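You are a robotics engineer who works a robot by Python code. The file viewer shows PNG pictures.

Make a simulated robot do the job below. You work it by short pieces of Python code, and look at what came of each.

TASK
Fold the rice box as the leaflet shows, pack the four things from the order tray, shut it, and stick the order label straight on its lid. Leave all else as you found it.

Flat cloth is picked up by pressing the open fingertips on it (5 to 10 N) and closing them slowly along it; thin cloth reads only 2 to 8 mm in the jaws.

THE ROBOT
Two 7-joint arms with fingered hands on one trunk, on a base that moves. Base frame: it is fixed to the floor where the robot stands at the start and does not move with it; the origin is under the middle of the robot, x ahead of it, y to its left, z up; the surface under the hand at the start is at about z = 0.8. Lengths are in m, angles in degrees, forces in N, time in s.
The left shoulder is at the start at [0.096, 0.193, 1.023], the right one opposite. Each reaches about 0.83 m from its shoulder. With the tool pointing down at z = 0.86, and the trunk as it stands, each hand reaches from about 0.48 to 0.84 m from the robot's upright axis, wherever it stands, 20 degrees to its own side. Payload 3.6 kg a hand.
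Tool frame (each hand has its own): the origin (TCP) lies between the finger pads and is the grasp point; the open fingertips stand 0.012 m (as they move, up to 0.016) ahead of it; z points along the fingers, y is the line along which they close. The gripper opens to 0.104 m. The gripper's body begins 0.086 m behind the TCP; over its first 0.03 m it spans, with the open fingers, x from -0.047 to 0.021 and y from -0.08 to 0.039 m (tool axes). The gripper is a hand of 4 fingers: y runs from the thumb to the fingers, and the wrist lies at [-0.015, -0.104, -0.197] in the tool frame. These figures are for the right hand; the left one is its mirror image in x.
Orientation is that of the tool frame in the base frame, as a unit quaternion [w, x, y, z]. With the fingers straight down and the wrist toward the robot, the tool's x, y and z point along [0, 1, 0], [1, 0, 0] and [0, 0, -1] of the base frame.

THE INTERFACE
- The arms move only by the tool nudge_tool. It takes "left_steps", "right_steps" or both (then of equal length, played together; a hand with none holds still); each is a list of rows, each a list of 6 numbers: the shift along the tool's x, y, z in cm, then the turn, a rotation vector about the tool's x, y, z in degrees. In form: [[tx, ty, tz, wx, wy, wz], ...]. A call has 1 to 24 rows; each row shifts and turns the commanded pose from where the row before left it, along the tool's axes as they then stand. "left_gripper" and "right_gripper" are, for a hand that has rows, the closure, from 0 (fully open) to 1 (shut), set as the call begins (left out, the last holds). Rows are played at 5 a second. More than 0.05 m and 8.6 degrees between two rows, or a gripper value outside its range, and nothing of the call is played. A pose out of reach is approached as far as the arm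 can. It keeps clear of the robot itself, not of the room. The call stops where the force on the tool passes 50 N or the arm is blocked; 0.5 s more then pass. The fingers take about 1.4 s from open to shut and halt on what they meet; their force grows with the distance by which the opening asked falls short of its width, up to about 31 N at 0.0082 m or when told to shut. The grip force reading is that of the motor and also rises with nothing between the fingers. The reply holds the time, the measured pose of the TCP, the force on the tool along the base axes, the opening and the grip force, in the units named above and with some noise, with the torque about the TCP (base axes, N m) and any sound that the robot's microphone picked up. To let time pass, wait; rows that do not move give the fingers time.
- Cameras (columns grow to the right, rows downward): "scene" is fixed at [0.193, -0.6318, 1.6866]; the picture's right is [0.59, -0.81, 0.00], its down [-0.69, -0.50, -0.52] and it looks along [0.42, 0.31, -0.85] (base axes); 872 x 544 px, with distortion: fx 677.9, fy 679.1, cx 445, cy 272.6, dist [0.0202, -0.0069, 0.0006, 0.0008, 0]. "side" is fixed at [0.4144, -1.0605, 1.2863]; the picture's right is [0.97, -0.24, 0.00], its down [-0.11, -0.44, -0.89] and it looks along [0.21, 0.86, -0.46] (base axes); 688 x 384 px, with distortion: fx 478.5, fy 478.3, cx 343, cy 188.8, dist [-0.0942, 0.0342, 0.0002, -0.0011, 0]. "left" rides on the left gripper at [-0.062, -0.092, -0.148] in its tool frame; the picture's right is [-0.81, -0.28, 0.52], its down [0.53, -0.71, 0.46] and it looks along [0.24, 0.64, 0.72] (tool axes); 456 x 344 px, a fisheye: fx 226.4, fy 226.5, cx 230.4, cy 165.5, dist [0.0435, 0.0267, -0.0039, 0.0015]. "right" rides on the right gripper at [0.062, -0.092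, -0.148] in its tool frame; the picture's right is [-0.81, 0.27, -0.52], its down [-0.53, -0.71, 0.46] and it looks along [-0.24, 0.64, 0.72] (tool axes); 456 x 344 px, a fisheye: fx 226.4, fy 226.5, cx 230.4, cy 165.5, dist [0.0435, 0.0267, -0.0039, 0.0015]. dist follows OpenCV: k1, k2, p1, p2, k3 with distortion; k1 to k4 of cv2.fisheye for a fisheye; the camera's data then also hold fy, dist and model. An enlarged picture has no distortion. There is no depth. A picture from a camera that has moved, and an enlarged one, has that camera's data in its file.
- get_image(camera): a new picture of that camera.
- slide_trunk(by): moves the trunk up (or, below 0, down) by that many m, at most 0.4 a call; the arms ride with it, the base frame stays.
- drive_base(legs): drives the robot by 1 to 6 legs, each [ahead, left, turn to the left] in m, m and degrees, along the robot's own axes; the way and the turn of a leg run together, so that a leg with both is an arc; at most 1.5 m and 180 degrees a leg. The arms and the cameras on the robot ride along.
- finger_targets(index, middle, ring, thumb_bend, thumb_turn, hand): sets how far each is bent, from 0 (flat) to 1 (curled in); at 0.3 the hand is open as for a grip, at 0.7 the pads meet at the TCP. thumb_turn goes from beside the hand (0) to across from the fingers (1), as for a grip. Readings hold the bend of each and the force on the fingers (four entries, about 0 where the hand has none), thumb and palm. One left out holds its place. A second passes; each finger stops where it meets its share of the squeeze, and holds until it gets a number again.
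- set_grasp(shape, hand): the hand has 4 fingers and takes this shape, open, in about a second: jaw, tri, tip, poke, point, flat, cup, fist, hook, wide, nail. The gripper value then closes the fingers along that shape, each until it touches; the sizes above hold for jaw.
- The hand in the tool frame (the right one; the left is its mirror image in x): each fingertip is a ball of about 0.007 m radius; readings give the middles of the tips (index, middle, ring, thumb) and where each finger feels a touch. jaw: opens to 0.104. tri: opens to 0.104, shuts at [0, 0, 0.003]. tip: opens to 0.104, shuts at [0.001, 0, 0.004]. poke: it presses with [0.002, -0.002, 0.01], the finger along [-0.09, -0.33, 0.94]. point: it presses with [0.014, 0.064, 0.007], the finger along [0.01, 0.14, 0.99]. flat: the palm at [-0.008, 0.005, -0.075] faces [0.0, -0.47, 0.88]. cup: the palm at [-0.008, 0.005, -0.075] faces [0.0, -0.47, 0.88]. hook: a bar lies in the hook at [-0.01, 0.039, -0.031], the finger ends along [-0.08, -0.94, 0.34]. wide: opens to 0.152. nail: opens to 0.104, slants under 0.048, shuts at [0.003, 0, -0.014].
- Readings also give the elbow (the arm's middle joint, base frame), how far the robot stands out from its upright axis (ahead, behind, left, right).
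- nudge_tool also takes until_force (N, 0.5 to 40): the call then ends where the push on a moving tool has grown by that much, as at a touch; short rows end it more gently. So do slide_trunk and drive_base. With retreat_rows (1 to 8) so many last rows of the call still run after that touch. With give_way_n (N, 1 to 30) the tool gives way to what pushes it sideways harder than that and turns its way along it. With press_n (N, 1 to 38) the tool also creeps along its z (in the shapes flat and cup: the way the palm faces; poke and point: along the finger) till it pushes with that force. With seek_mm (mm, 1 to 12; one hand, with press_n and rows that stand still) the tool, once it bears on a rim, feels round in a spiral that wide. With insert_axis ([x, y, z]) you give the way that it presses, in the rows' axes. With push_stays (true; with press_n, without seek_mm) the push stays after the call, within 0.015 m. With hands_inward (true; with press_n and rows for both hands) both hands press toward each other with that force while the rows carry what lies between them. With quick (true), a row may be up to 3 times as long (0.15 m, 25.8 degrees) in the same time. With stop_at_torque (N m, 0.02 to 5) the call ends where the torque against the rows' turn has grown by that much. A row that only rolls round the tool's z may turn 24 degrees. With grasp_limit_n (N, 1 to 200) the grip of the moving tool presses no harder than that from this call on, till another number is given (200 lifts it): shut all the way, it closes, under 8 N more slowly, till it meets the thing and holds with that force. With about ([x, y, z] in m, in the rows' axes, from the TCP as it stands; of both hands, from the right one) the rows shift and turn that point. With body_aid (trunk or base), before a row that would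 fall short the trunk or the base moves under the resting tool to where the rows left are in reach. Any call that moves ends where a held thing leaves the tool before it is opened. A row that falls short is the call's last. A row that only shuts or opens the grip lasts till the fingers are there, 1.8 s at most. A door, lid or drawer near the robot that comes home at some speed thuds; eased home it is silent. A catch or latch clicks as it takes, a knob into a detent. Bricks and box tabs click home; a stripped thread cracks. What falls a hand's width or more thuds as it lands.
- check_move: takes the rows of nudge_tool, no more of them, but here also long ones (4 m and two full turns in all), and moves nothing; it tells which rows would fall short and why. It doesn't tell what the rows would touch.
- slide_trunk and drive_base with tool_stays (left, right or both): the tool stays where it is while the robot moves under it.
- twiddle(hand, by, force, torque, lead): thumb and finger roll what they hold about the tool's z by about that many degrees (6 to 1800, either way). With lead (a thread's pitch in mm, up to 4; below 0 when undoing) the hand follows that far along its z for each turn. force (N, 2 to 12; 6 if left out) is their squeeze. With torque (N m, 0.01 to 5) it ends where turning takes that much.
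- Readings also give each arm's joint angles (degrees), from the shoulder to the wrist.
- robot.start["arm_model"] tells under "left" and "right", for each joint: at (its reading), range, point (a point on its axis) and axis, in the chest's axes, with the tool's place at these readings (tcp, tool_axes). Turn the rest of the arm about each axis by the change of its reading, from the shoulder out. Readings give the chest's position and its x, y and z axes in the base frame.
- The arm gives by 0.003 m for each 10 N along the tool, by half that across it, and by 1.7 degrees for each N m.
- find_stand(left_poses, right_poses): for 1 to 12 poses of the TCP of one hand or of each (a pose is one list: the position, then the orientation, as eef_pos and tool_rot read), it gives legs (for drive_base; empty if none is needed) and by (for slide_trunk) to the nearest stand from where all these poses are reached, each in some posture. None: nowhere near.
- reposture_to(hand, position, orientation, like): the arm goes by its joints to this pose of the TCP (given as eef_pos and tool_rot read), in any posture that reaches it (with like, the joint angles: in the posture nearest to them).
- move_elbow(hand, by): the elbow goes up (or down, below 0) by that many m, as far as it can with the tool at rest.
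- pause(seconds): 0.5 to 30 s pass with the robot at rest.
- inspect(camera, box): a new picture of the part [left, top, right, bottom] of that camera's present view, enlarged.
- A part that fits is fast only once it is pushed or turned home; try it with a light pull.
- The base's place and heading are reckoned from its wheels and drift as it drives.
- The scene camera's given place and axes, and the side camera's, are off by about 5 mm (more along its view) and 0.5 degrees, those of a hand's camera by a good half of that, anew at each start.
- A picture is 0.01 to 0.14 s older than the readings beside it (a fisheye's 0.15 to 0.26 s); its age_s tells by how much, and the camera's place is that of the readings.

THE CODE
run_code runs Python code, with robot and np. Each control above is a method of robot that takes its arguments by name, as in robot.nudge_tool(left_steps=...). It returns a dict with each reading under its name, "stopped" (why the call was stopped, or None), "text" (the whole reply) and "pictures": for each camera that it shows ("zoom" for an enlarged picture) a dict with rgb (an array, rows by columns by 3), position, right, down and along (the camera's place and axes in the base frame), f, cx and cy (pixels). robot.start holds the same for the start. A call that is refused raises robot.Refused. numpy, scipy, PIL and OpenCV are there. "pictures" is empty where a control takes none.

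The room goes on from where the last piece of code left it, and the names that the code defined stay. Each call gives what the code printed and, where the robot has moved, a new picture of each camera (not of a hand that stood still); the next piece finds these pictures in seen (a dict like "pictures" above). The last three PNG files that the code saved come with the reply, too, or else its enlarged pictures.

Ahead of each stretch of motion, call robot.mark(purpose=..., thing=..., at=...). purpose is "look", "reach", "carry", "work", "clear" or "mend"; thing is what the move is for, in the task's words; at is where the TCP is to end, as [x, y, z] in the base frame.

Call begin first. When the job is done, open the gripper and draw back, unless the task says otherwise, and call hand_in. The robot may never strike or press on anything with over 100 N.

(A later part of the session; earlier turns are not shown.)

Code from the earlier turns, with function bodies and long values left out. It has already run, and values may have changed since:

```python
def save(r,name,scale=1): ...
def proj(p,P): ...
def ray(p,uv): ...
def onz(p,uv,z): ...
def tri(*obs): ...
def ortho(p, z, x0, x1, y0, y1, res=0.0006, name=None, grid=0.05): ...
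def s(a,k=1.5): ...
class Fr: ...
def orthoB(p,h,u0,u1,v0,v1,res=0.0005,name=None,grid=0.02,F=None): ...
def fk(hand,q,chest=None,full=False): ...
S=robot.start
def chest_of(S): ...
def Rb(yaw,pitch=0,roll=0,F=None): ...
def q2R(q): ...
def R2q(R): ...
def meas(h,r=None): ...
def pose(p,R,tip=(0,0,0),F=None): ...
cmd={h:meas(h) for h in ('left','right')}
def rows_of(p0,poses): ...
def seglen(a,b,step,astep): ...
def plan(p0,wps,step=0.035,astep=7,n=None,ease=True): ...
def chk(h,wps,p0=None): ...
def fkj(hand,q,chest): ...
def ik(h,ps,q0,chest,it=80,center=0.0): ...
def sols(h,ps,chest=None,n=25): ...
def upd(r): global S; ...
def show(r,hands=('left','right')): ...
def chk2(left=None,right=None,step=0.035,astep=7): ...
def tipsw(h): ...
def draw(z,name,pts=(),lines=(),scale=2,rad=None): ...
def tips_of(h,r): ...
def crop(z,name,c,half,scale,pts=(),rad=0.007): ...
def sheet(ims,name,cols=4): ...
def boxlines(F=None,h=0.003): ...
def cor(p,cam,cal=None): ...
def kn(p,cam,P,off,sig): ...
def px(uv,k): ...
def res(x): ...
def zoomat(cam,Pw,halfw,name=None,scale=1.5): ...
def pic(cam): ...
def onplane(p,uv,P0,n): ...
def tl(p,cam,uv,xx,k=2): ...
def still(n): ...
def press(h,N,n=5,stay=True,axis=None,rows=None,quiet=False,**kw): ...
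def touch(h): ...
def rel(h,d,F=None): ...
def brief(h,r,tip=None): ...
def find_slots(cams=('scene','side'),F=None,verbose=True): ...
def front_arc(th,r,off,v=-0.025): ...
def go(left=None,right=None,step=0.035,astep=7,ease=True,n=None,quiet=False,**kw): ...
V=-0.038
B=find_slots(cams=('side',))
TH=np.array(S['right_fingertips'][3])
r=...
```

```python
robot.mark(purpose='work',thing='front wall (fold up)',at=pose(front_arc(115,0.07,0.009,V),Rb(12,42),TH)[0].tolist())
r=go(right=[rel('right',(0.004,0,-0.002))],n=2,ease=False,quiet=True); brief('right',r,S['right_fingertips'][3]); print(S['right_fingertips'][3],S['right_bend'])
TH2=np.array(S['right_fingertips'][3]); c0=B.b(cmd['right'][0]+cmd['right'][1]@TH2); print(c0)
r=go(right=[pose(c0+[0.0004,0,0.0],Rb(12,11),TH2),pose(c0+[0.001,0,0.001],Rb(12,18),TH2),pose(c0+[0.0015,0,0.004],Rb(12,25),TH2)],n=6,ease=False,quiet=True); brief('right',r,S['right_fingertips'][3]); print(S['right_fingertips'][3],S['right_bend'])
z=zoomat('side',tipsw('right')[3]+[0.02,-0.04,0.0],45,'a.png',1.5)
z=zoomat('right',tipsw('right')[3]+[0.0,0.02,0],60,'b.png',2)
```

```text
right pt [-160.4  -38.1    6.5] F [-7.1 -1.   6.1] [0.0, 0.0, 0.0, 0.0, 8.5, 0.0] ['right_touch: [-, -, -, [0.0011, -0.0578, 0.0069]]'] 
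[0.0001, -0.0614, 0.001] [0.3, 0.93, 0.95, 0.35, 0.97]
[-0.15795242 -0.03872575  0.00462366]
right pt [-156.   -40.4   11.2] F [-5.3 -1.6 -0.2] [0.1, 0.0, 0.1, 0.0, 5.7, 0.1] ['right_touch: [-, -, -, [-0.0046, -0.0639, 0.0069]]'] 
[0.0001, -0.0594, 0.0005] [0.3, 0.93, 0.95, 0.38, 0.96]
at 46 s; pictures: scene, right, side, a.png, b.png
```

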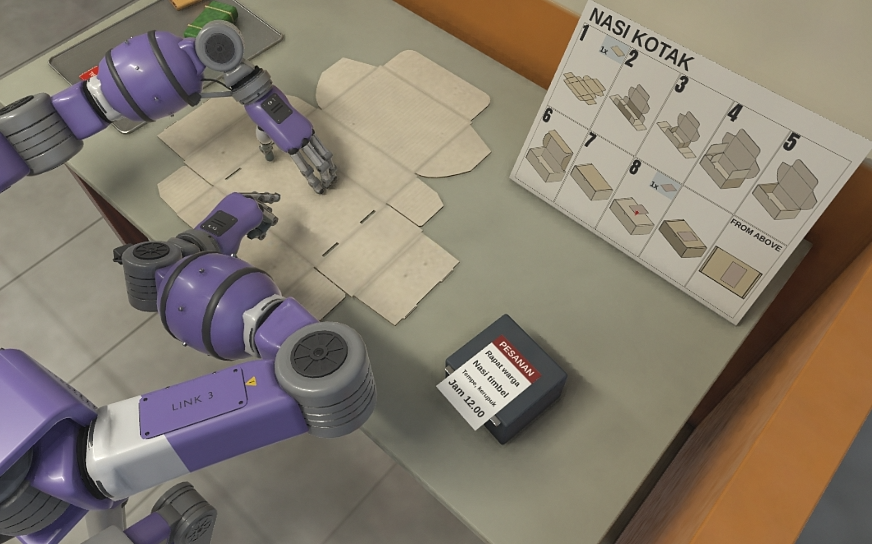

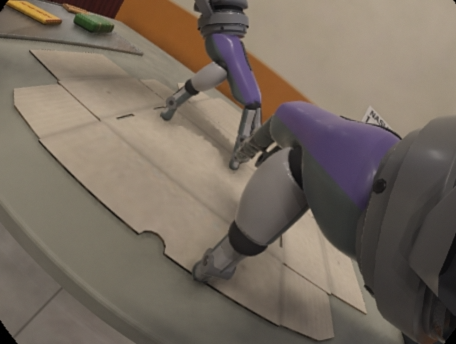

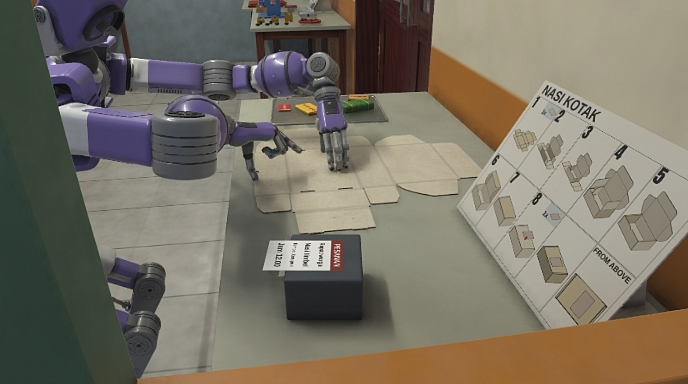

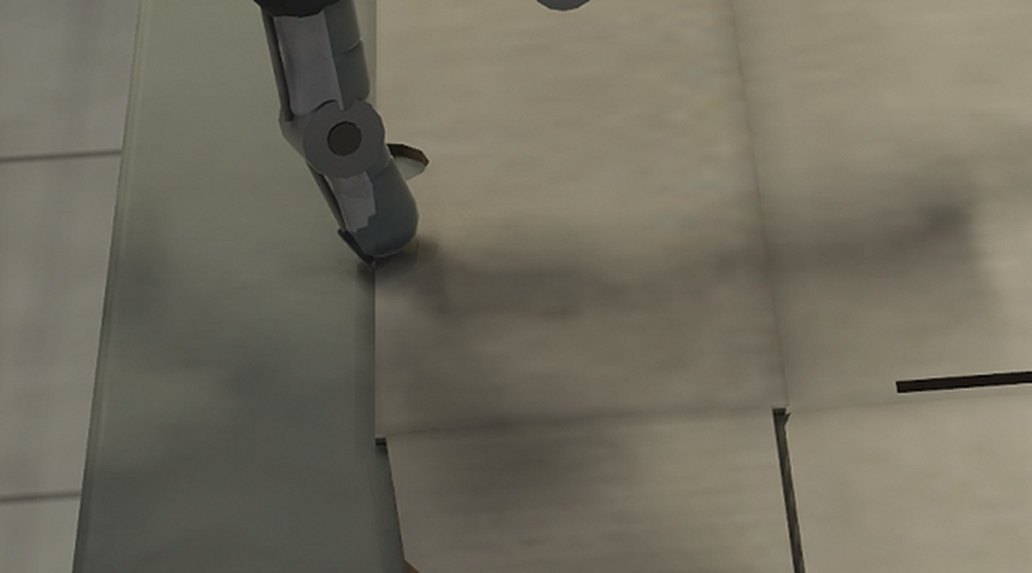

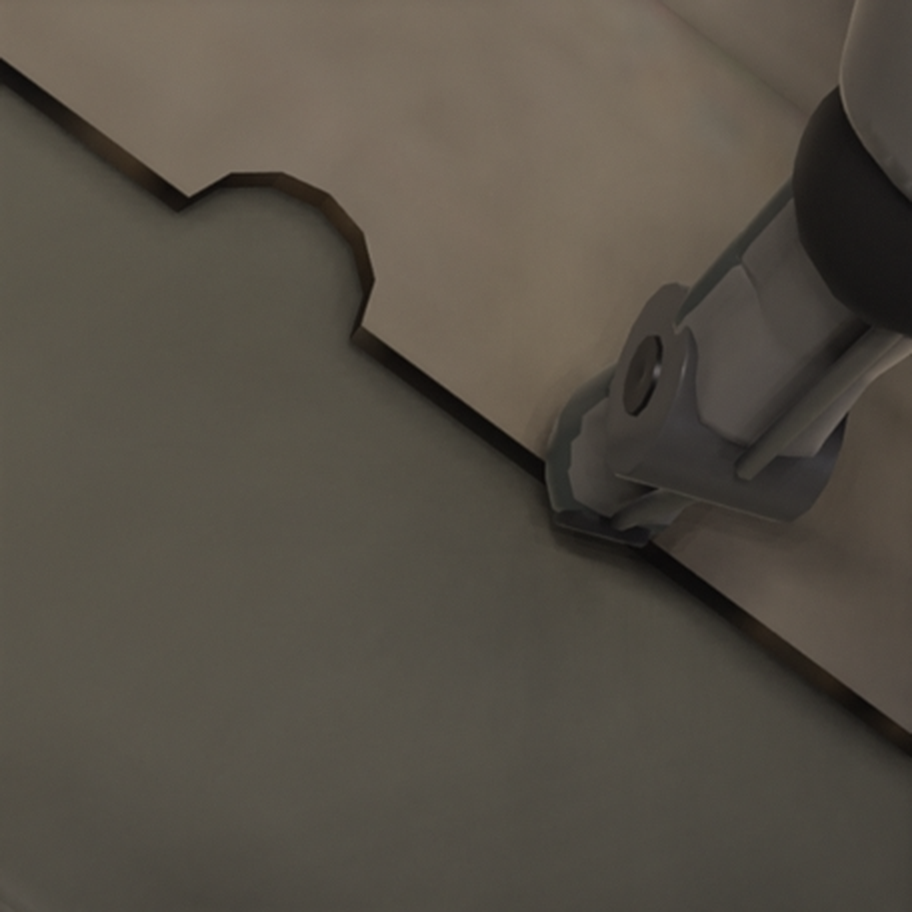

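```python
def wall_pts(th,sg=-1,F=None,t=0.0027):
    a=np.radians(th); F=F or B
    return lambda r,v:(F.w((sg*(0.079+r*np.cos(a)),v,t+r*np.sin(a))))
z=zoomat('side',B.w((-0.13,-0.165,0)),35)
f=wall_pts(0)
draw(z,'a.png',lines=[[f(0.078,-0.05),f(0.078,-0.119),f(0.075,-0.120),f(0.072,-0.171),f(0.060,-0.195),f(0.003,-0.195)]],scale=2)
z=zoomat('right',B.w((-0.157,-0.02,0)),40)
draw(z,'b.png',lines=[[f(0.078,-0.06),f(0.078,-0.012)],[f(0.078,0.011),f(0.078,0.06)]],scale=2)
print(tipsw('right')[3])
```

```text
[ 0.45864846 -0.06069278  0.81116188]
at 49 s; pictures: a.png, b.png
```

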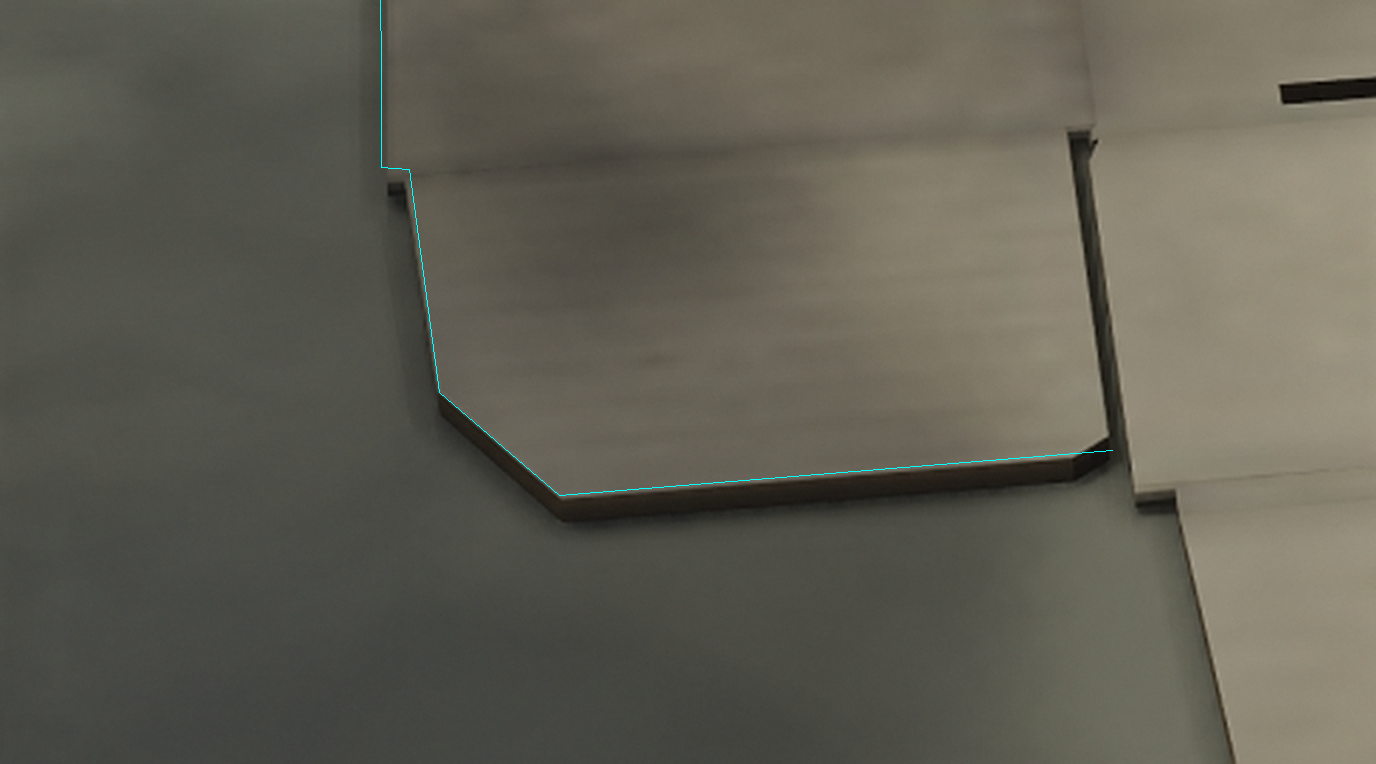

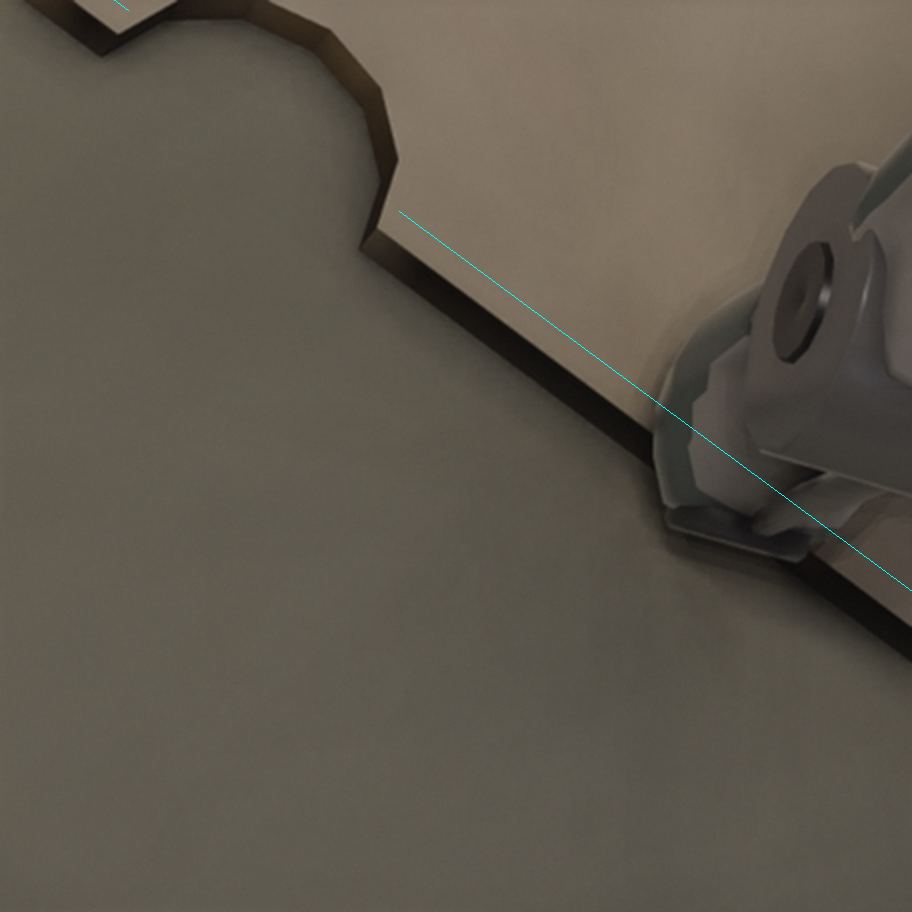

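```python
r=go(right=[rel('right',(0.001,0,-0.0005)),rel('right',(0.002,0,0.006))],n=5,ease=False,quiet=True); brief('right',r,S['right_fingertips'][3]); print(S['right_fingertips'][3],S['right_bend'])
z=zoomat('side',B.w((-0.13,-0.11,0.01)),50)
draw(z,'a.png',lines=[[f(0.078,-0.05),f(0.078,-0.119),f(0.075,-0.120),f(0.072,-0.171),f(0.060,-0.195),f(0.003,-0.195)]],scale=2)
z=zoomat('right',B.w((-0.157,-0.02,0)),40)
draw(z,'b.png',lines=[[f(0.078,-0.06),f(0.078,-0.012)],[f(0.078,0.011),f(0.078,0.06)]],scale=2)
```

```text
right pt [-154.8  -40.    16.1] F [-6.5 -2.2 -0.9] [0.0, 0.0, 0.0, 0.0, 5.6, 0.1] ['right_touch: [-, -, -, [-0.0056, -0.0656, 0.0075]]'] 
[-0.001, -0.0592, 0.0011] [0.3, 0.93, 0.95, 0.38, 0.97]
at 53 s; pictures: scene, right, side, a.png, b.png
```

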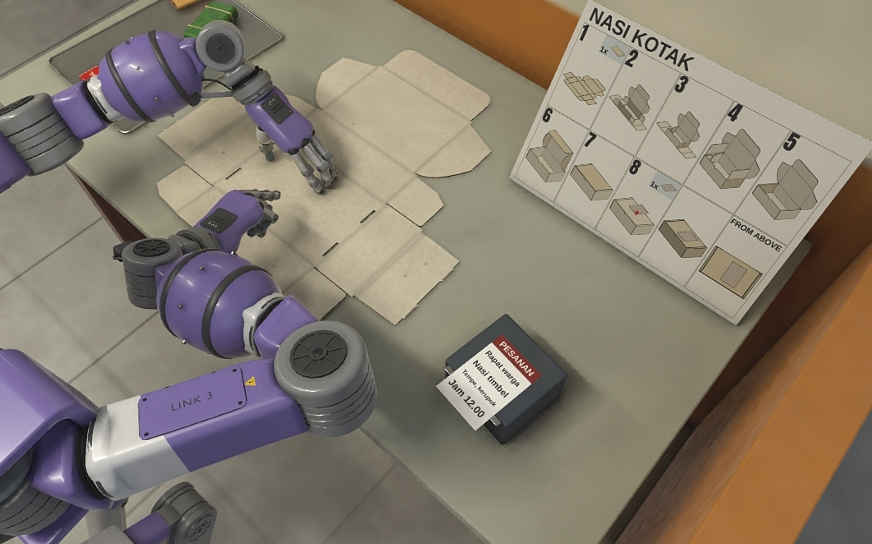

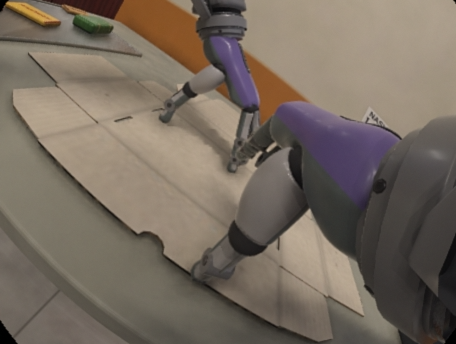

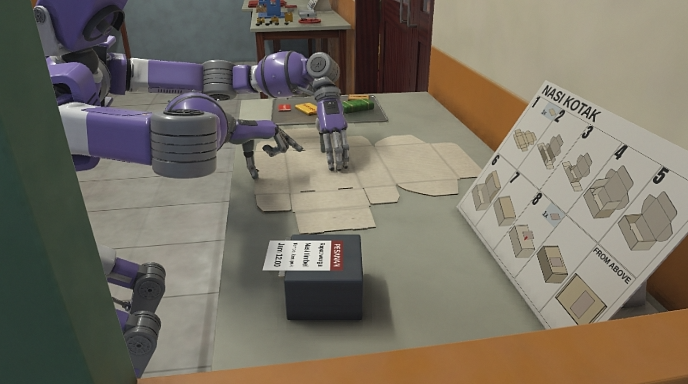

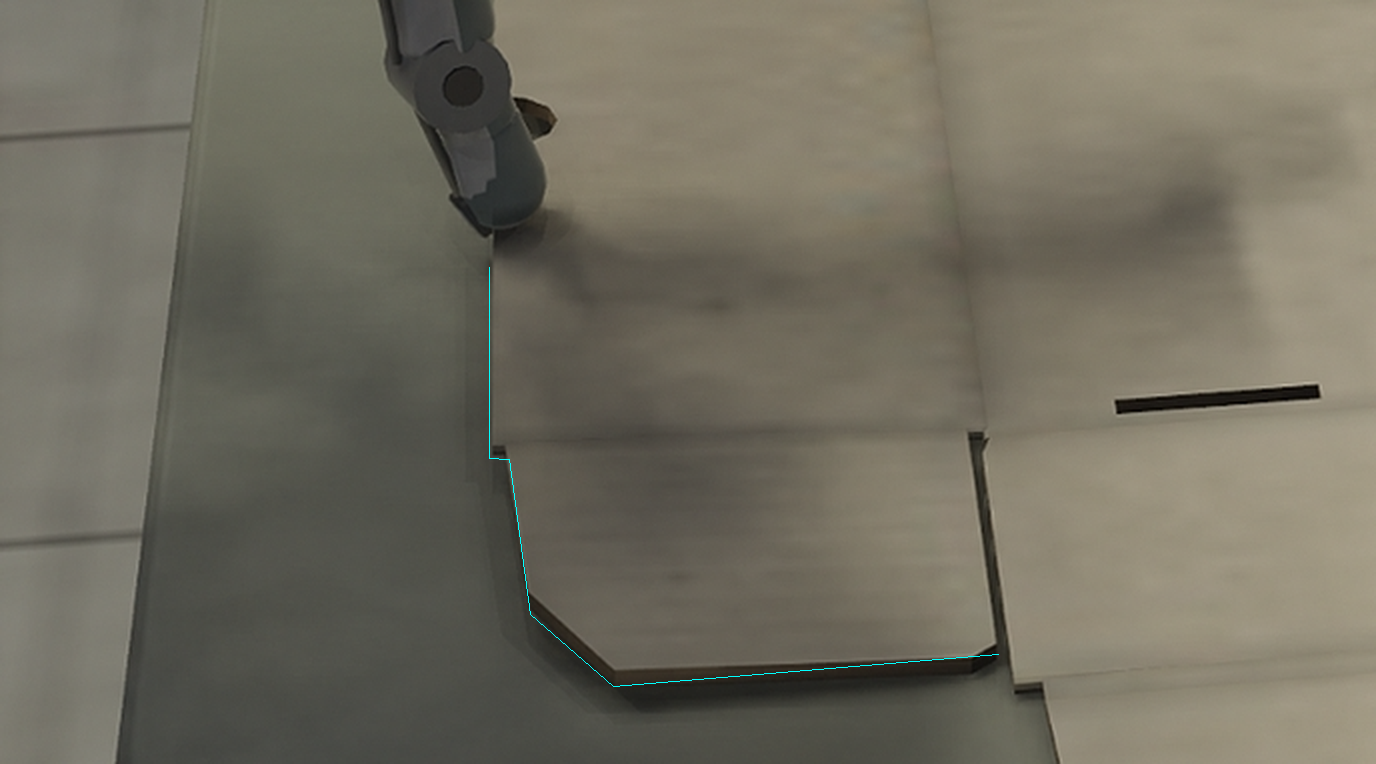

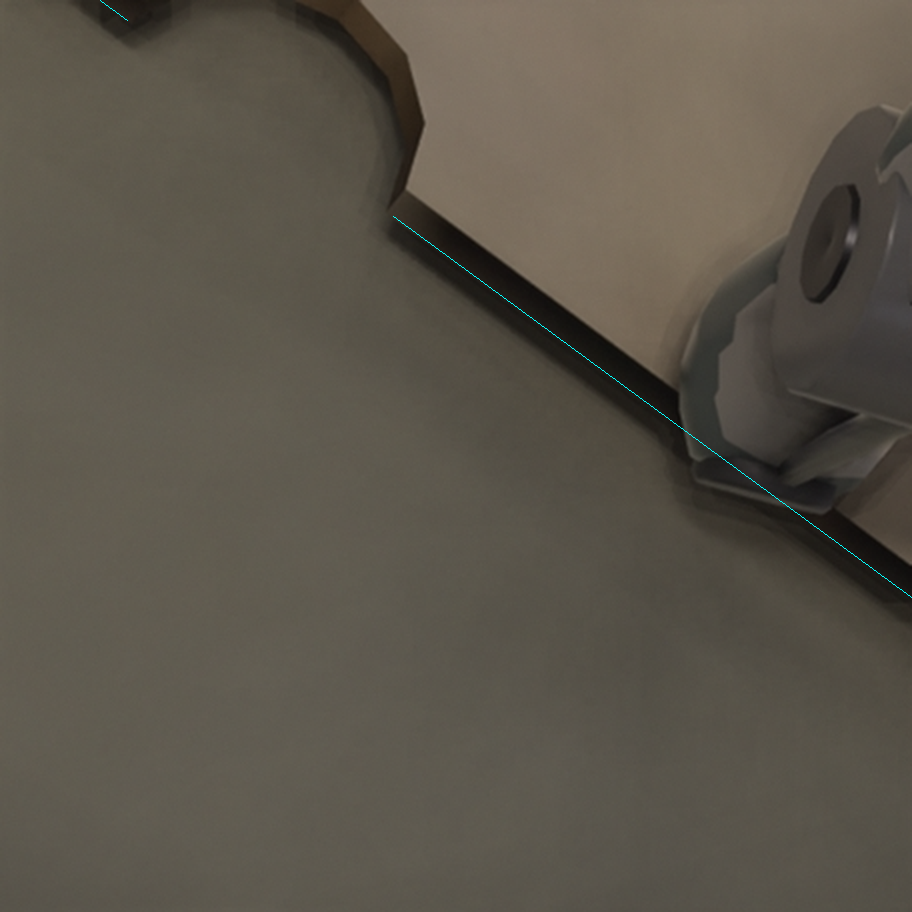

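```python
NC=np.array([-0.0053,-0.065,0.0072])
c=B.b(cmd['right'][0]+cmd['right'][1]@NC); d=c-np.array([-0.079,c[1],0.002]); r0=np.hypot(d[0],d[2]); th0=np.degrees(np.arctan2(d[2],-d[0])); print(c,r0,th0)
def fa(th,r,v): a=np.radians(th); return (-0.079-r*np.cos(a),v,0.002+r*np.sin(a))
def polar(h,tip):
    P,R=meas(h); q=B.b(P+R@np.array(tip)); du=-(q[0]+0.079); dz=q[2]-0.002; a=np.arctan2(dz,du); F=np.array(S[h+'_ft_force'])@B.R
    print('  th %.1f r %.1f Fr %.1f Ft %.1f'%(np.degrees(a),1000*np.hypot(du,dz),-F[0]*np.cos(a)+F[2]*np.sin(a),-(F[0]*np.sin(a)+F[2]*np.cos(a))))
for th1 in (20,40):
    r=go(right=[pose(fa(t,r0-0.0006,c[1]),Rb(12,25),NC) for t in np.linspace(th0,th1,5)[1:]],n=5,ease=False,quiet=True); th0=th1
    brief('right',r,NC); polar('right',NC)
    if S['right_finger forces'][4]<1.5: break
z=zoomat('side',B.w((-0.11,-0.11,0.02)),50,'a.png')
```

```text
[-0.15395813 -0.04414132  0.00748313] 0.07515840318587431 4.1836882294794915
right pt [-148.2  -44.6   27.5] F [ 0.  -0.6 -0.5] [0.1, 0.0, 0.0, 0.0, 0.1, 0.1] [] 
  th 20.2 r 73.8 Fr -0.2 Ft 0.5
at 57 s; pictures: scene, right, side, a.png
```

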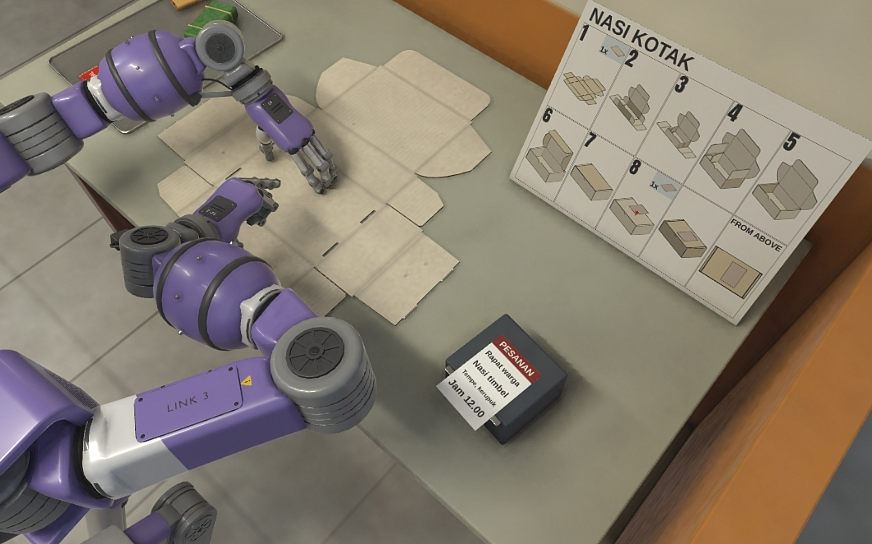

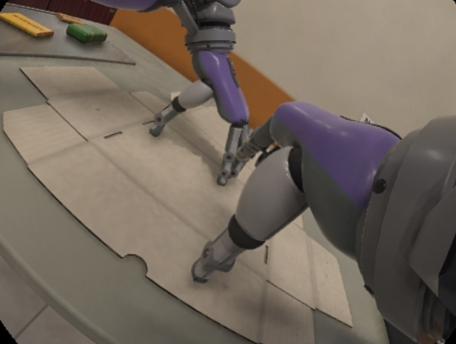

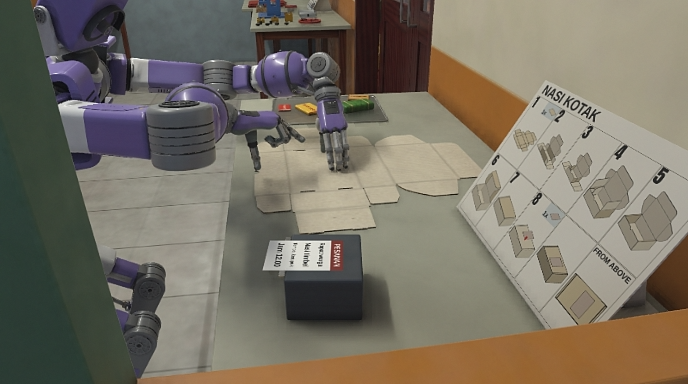

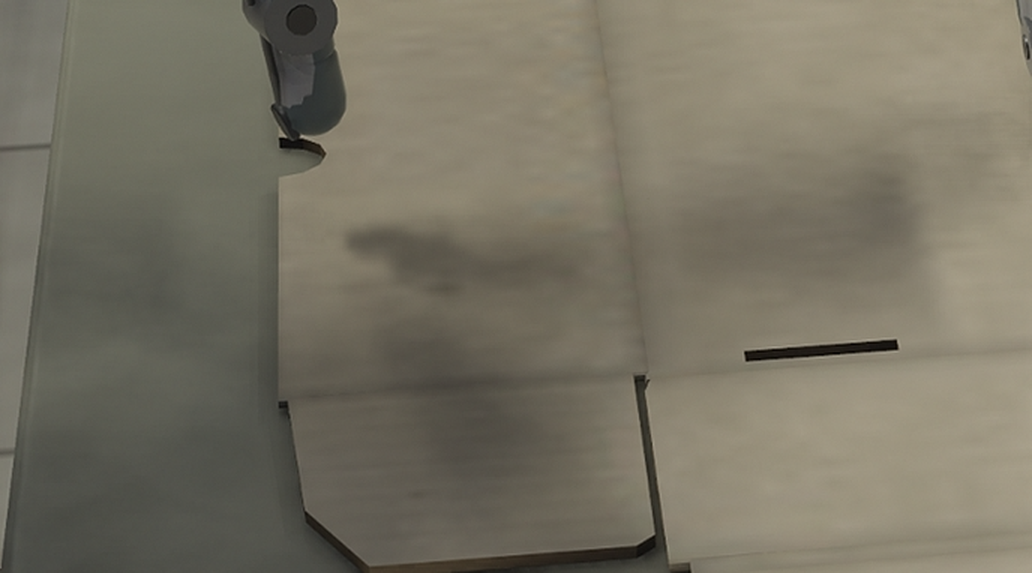

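```python
B=find_slots(cams=('side','scene'))
z=zoomat('side',B.w((-0.13,-0.165,0)),35)
def outl(th):
    f=wall_pts(th); return [f(0.078,-0.05),f(0.078,-0.121),f(0.075,-0.121),f(0.072,-0.171),f(0.060,-0.195),f(0.003,-0.195)]
draw(z,'a.png',lines=[outl(0),outl(4)],scale=2)
z=zoomat('right',B.w((-0.157,0.0,0)),30)
f=wall_pts(0); draw(z,'b.png',lines=[[f(0.078,-0.06),f(0.078,-0.012)],[f(0.078,0.011),f(0.078,0.06)]],scale=2)
```

```text
[(0, 'side', [0.001, 0.0002]), (2, 'side', [0.0002, -0.0002]), (3, 'side', [0.0005, -0.0002]), (0, 'scene', [0.001, 0.0]), (2, 'scene', [0.0001, -0.0002]), (3, 'scene', [0.0005, -0.0002])]
shift [ 0.7 -0.1] turn -0.16
at 60 s; pictures: a.png, b.png
```

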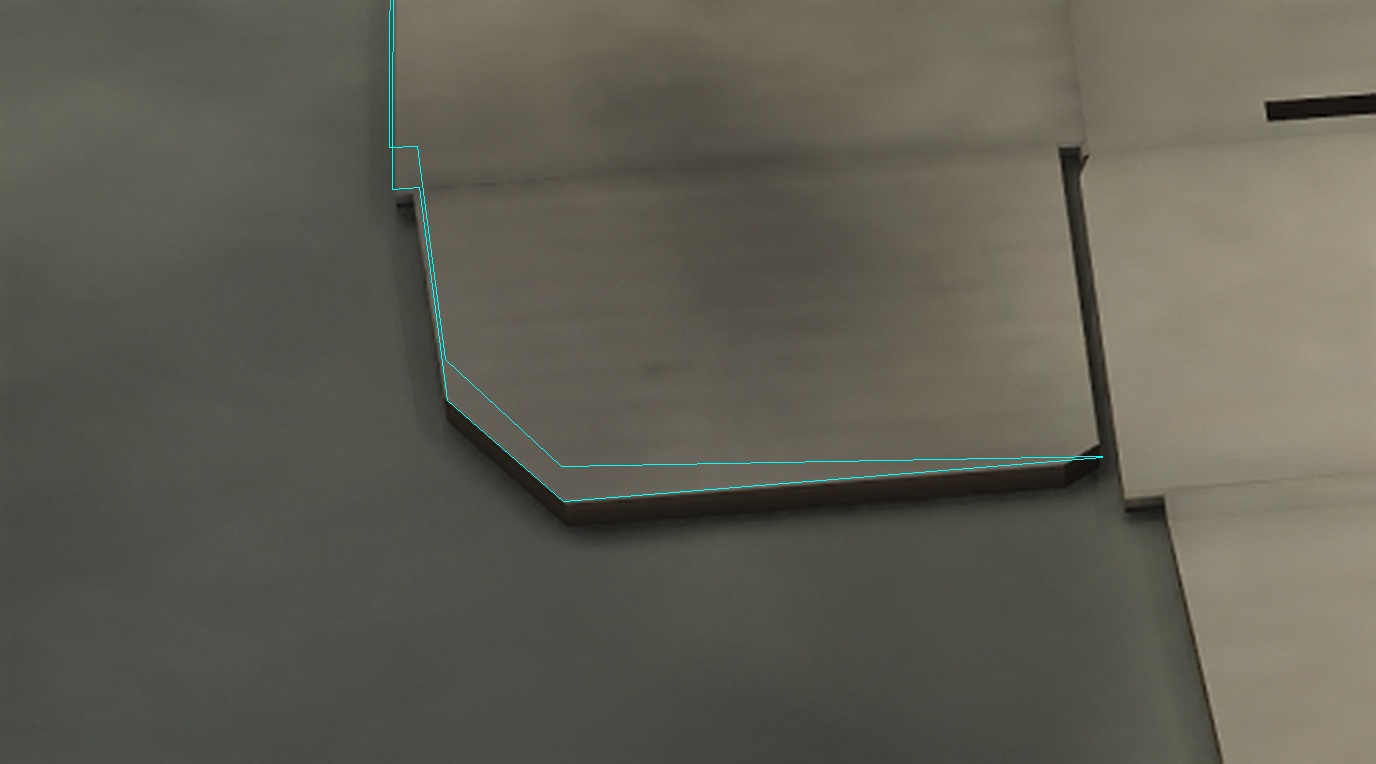

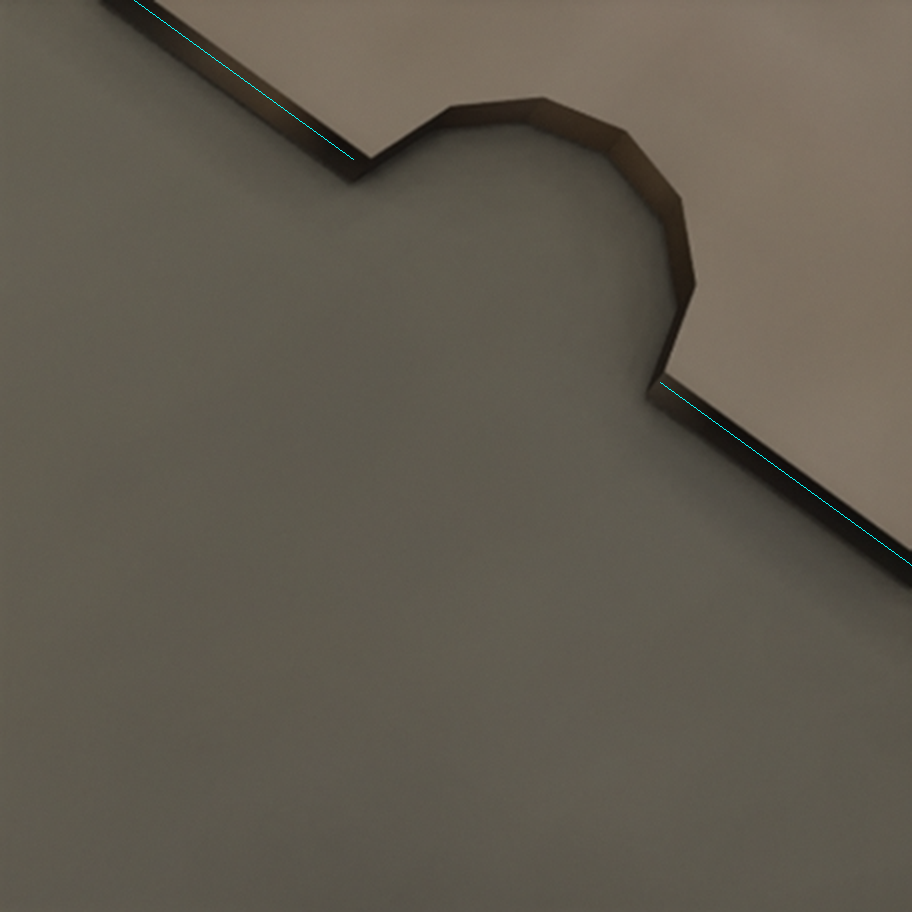

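```python
ps=pic('side'); pc=pic('scene')
orthoB(ps,0.0,-0.28,0.12,-0.62,0.62,res=0.001,name='a.png',grid=0.05)
orthoB(pc,0.0,-0.28,0.42,-0.72,0.62,res=0.001,name='b.png',grid=0.05)
print(S['stands out'])
```

```text
[0.709, 0.293, 0.311, 0.443]
at 62 s; pictures: a.png, b.png
```

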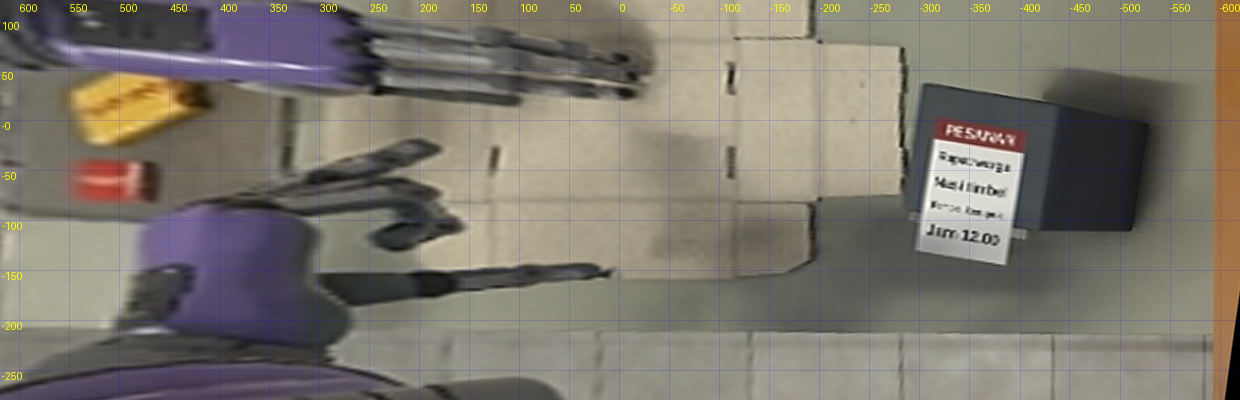

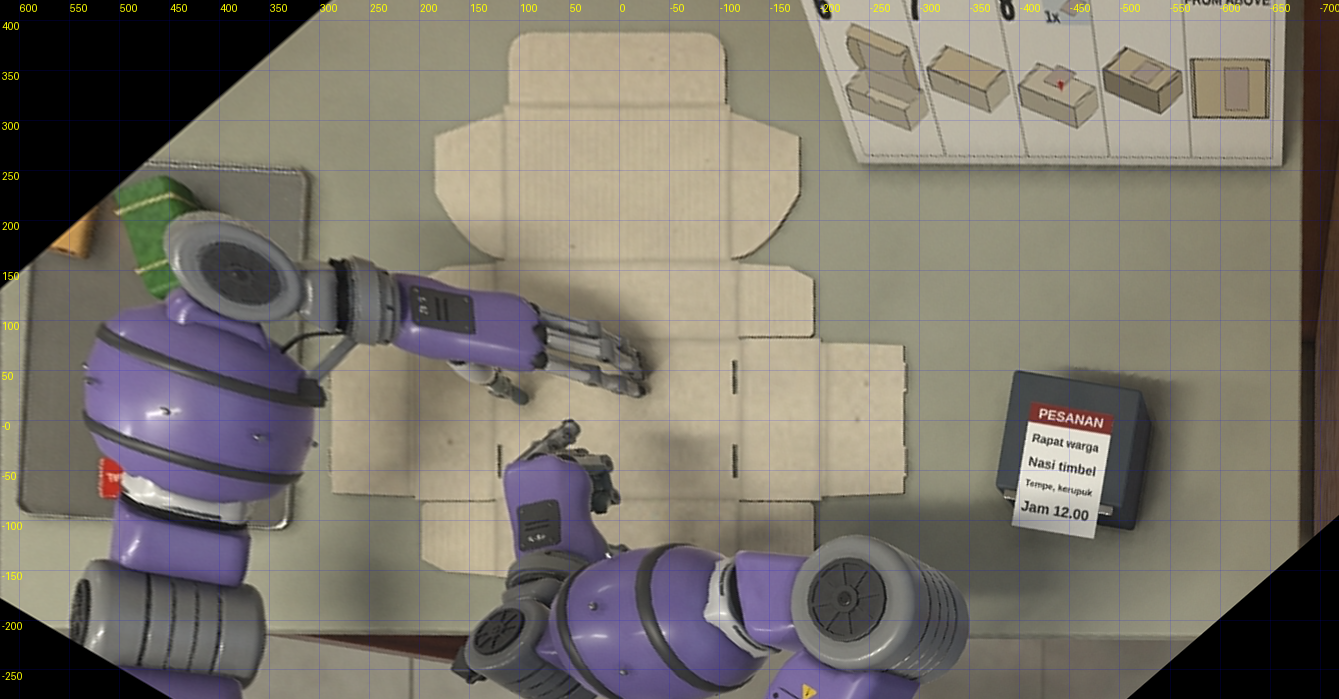

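```python
TABLE=Fr(*B.w((-0.212,0,0))[:2],B.deg)
robot.mark(purpose='carry',thing='rice box blank (slide its front over the table edge)',at=(meas('left')[0]+B.R@np.array([-0.167,0,0])).tolist())
Bold=B
r=upd(robot.drive_base(legs=[[-0.1665,0.0129,0]])); print(r['text'])
cmd['left']=meas('left');cmd['right']=meas('right')
o=B.w((-0.167,0,0)); B=Fr(o[0],o[1],B.deg)
try: B=find_slots()
except Exception as e: print(e)
show(r)
```

```text
time: 64.0
left_eef_pos: [0.4847, 0.0112, 0.8127]
left_tool_rot: [0.013, 1.0, 0.005, 0.004]
left_ft_force: [3.9, -1.9, 19.6]
left_torque: [-0.6, -0.15, 0.27]
left_opening: 0.0919
left_finger_force: 0.0
left_shape: jaw
left_bend: [0.31, 0.29, 0.3, 0.38, 0.96]
left_finger forces: [0.1, 14.6, 0.0, 0.0, 5.2, 0.0]
left_fingertips: [[-0.0054, 0.0585, 0.0038], [0.0102, 0.0606, 0.0027], [0.0277, 0.0604, 0.0004], [-0.0047, -0.0592, 0.001]]
left_touch: [-, [0.0077, 0.0627, 0.0105], -, [-0.0029, -0.0643, 0.0082]]
left_joint angles: [113.1, 11.7, -59.1, 48.9, 93.4, -80.3, -58.4]
left_elbow: [0.2397, 0.2432, 0.9664]
right_eef_pos: [0.3589, -0.0409, 0.8616]
right_tool_rot: [0.144, 0.644, 0.734, 0.162]
right_ft_force: [-0.6, -0.6, 0.0]
right_torque: [-0.03, 0.03, 0.02]
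right_opening: 0.104
right_finger_force: 0.1
right_shape: nail
right_bend: [0.3, 0.93, 0.95, 0.3, 0.97]
right_finger forces: [0.0, 0.0, 0.0, 0.0, 0.1, 0.1]
right_fingertips: [[0.0012, 0.0583, 0.0011], [-0.0091, -0.0038, -0.0474], [-0.0251, -0.0074, -0.0554], [-0.0004, -0.0587, 0.0018]]
right_joint angles: [-48.0, 138.7, 78.2, 137.5, 24.2, -84.7, 96.7]
right_elbow: [0.1857, -0.3659, 1.0384]
trunk travel left (down, up): [-0.25, 0.286]
robot x, y, heading: [-0.1643, 0.0148, 0.0]
stands out: [0.709, 0.292, 0.31, 0.444]
chest position: [-0.0835, 0.0126, 1.0349]
chest axes: [[0.802, -0.0013, -0.5973], [0.0017, 1.0, 0.0002], [0.5973, -0.0011, 0.802]]
[]
code17:16: RuntimeWarning: Mean of empty slice.
  a=A-A.mean(0);q=Q-Q.mean(0); th=np.arctan2((a[:,0]*q[:,1]-a[:,1]*q[:,0]).sum(),(a*q).sum())
numpy/_core/_methods.py:144: RuntimeWarning: invalid value encountered in scalar divide
  ret = ret.dtype.type(ret / rcount)
too many indices for array: array is 1-dimensional, but 2 were indexed
left tcp(box mm) [30.8 32.9 12.7] F(box) [ 4.  -1.6 19.6] open 0.0919 ff [0.1, 14.6, 0.0, 0.0, 5.2, 0.0] q [113, 12, -59, 49, 93, -80, -58]
    tips(box mm) [[30.6, -25.9, 10.4], [46.3, -26.6, 11.7], [63.7, -24.8, 14.1], [21.0, 91.5, 10.1]]
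right tcp(box mm) [-90.5 -28.8  61.6] F(box) [-0.6 -0.6  0. ] open 0.104 ff [0.0, 0.0, 0.0, 0.0, 0.1, 0.1] q [-48, 139, 78, 138, 24, -85, 97]
    tips(box mm) [[-38.6, -16.6, 85.3], [-111.7, -42.4, 103.0], [-114.9, -59.4, 108.7], [-141.7, -40.1, 35.1]]
at 64 s; pictures: scene, right, left, side, 129_zoom.png, 130_zoom.png
```

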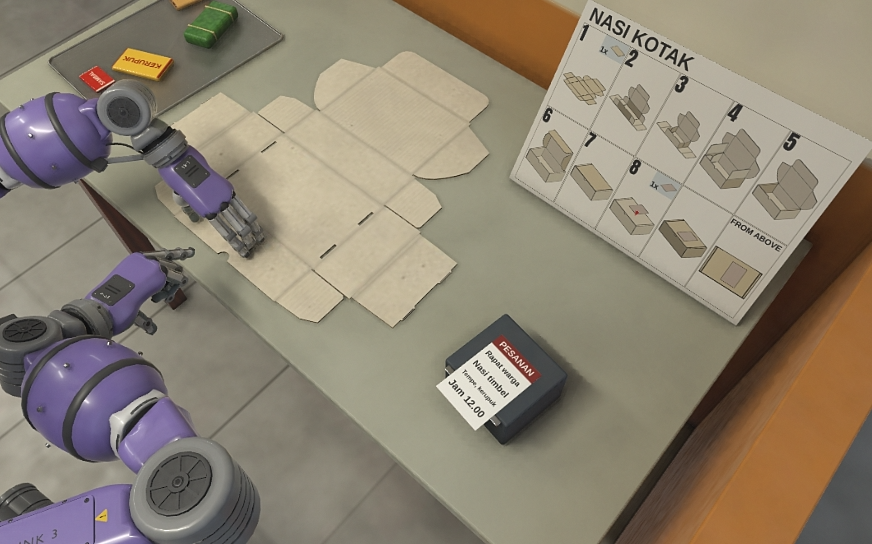

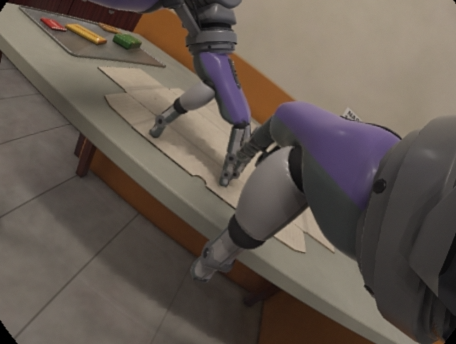

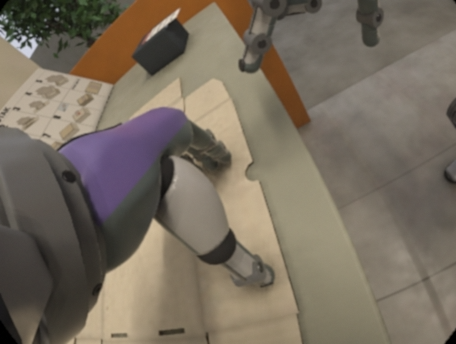

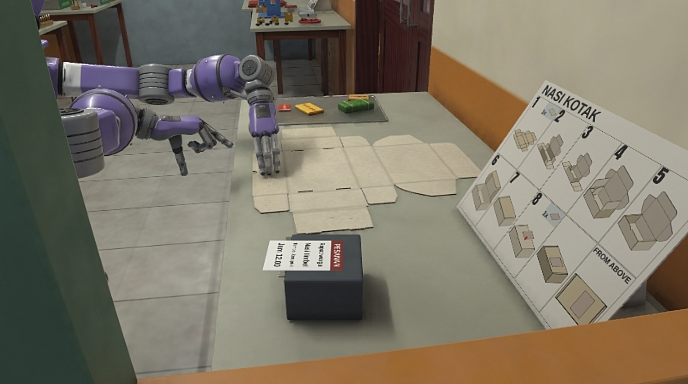

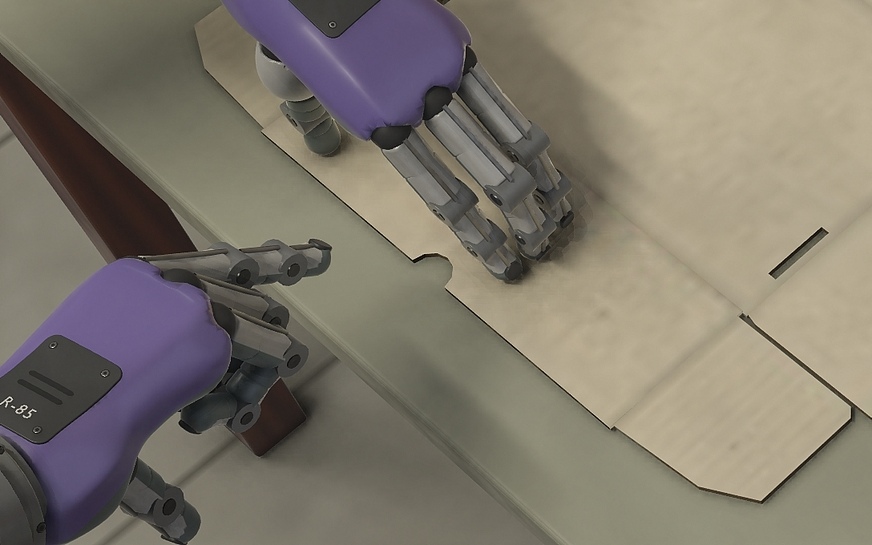

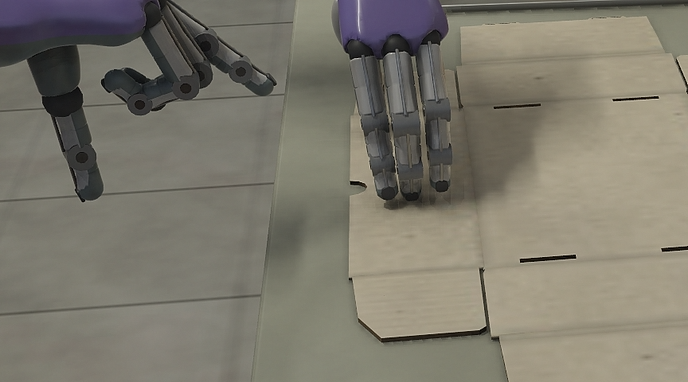

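```python
B=Bold; B=find_slots()
robot.mark(purpose='mend',thing='rice box blank (take it with the finger pads)',at=B.w((-0.10,0.02,0.0)).tolist())
r=go(left=[rel('left',(0,0,0.03))],n=3,quiet=True)
r=upd(robot.set_grasp(shape='wide',hand='left')); cmd['left']=meas('left'); show(r); print(S['left_fingertips'],S['left_bend'])
z=zoomat('side',meas('left')[0]+[0,0,0.03],50); draw(z,'a.png',pts=list(tipsw('left')),rad=0.007)
z=zoomat('scene',meas('left')[0]+[0,0,0.03],80); draw(z,'b.png',pts=list(tipsw('left')),rad=0.007,scale=1.5)
z=zoomat('side',meas('right')[0]+[0,0,0.01],50); draw(z,'c.png',pts=list(tipsw('right')),rad=0.007)
```

```text
[(1, 'scene', [-0.0047, 0.0004]), (2, 'scene', [-0.0052, 0.0002]), (3, 'scene', [-0.0048, 0.0002]), (0, 'side', [-0.0048, 0.0003]), (1, 'side', [-0.0047, 0.0007]), (2, 'side', [-0.0049, 0.0001]), (3, 'side', [-0.0047, 0.0003])]
shift [-4.8  0.3] turn -0.02
left tcp(box mm) [-130.4   31.8   41.6] F(box) [-0.4 -0.   0.7] open 0.1493 ff [0.1, 0.0, 0.1, 0.0, 0.0, 0.0] q [116, 11, -58, 49, 93, -83, -57]
    tips(box mm) [[-129.0, -49.8, 56.8], [-111.7, -48.8, 56.6], [-95.3, -46.2, 58.6], [-138.9, 114.6, 53.1]]
right tcp(box mm) [-251.7  -28.9   60.9] F(box) [-0.3 -0.3 -0.6] open 0.104 ff [0.0, 0.1, 0.1, 0.0, 0.0, 0.0] q [-48, 139, 78, 138, 24, -85, 97]
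    tips(box mm) [[-199.9, -16.6, 84.6], [-272.9, -42.5, 102.3], [-276.1, -59.6, 108.0], [-302.9, -40.2, 34.4]]
[[-0.0057, 0.0817, -0.0131], [0.0116, 0.0823, -0.0128], [0.0282, 0.0812, -0.0147], [-0.0011, -0.0829, -0.0137]] [0.15, 0.17, 0.14, 0.0, 1.0]
at 69 s; pictures: scene, left, side, a.png, b.png, c.png
```

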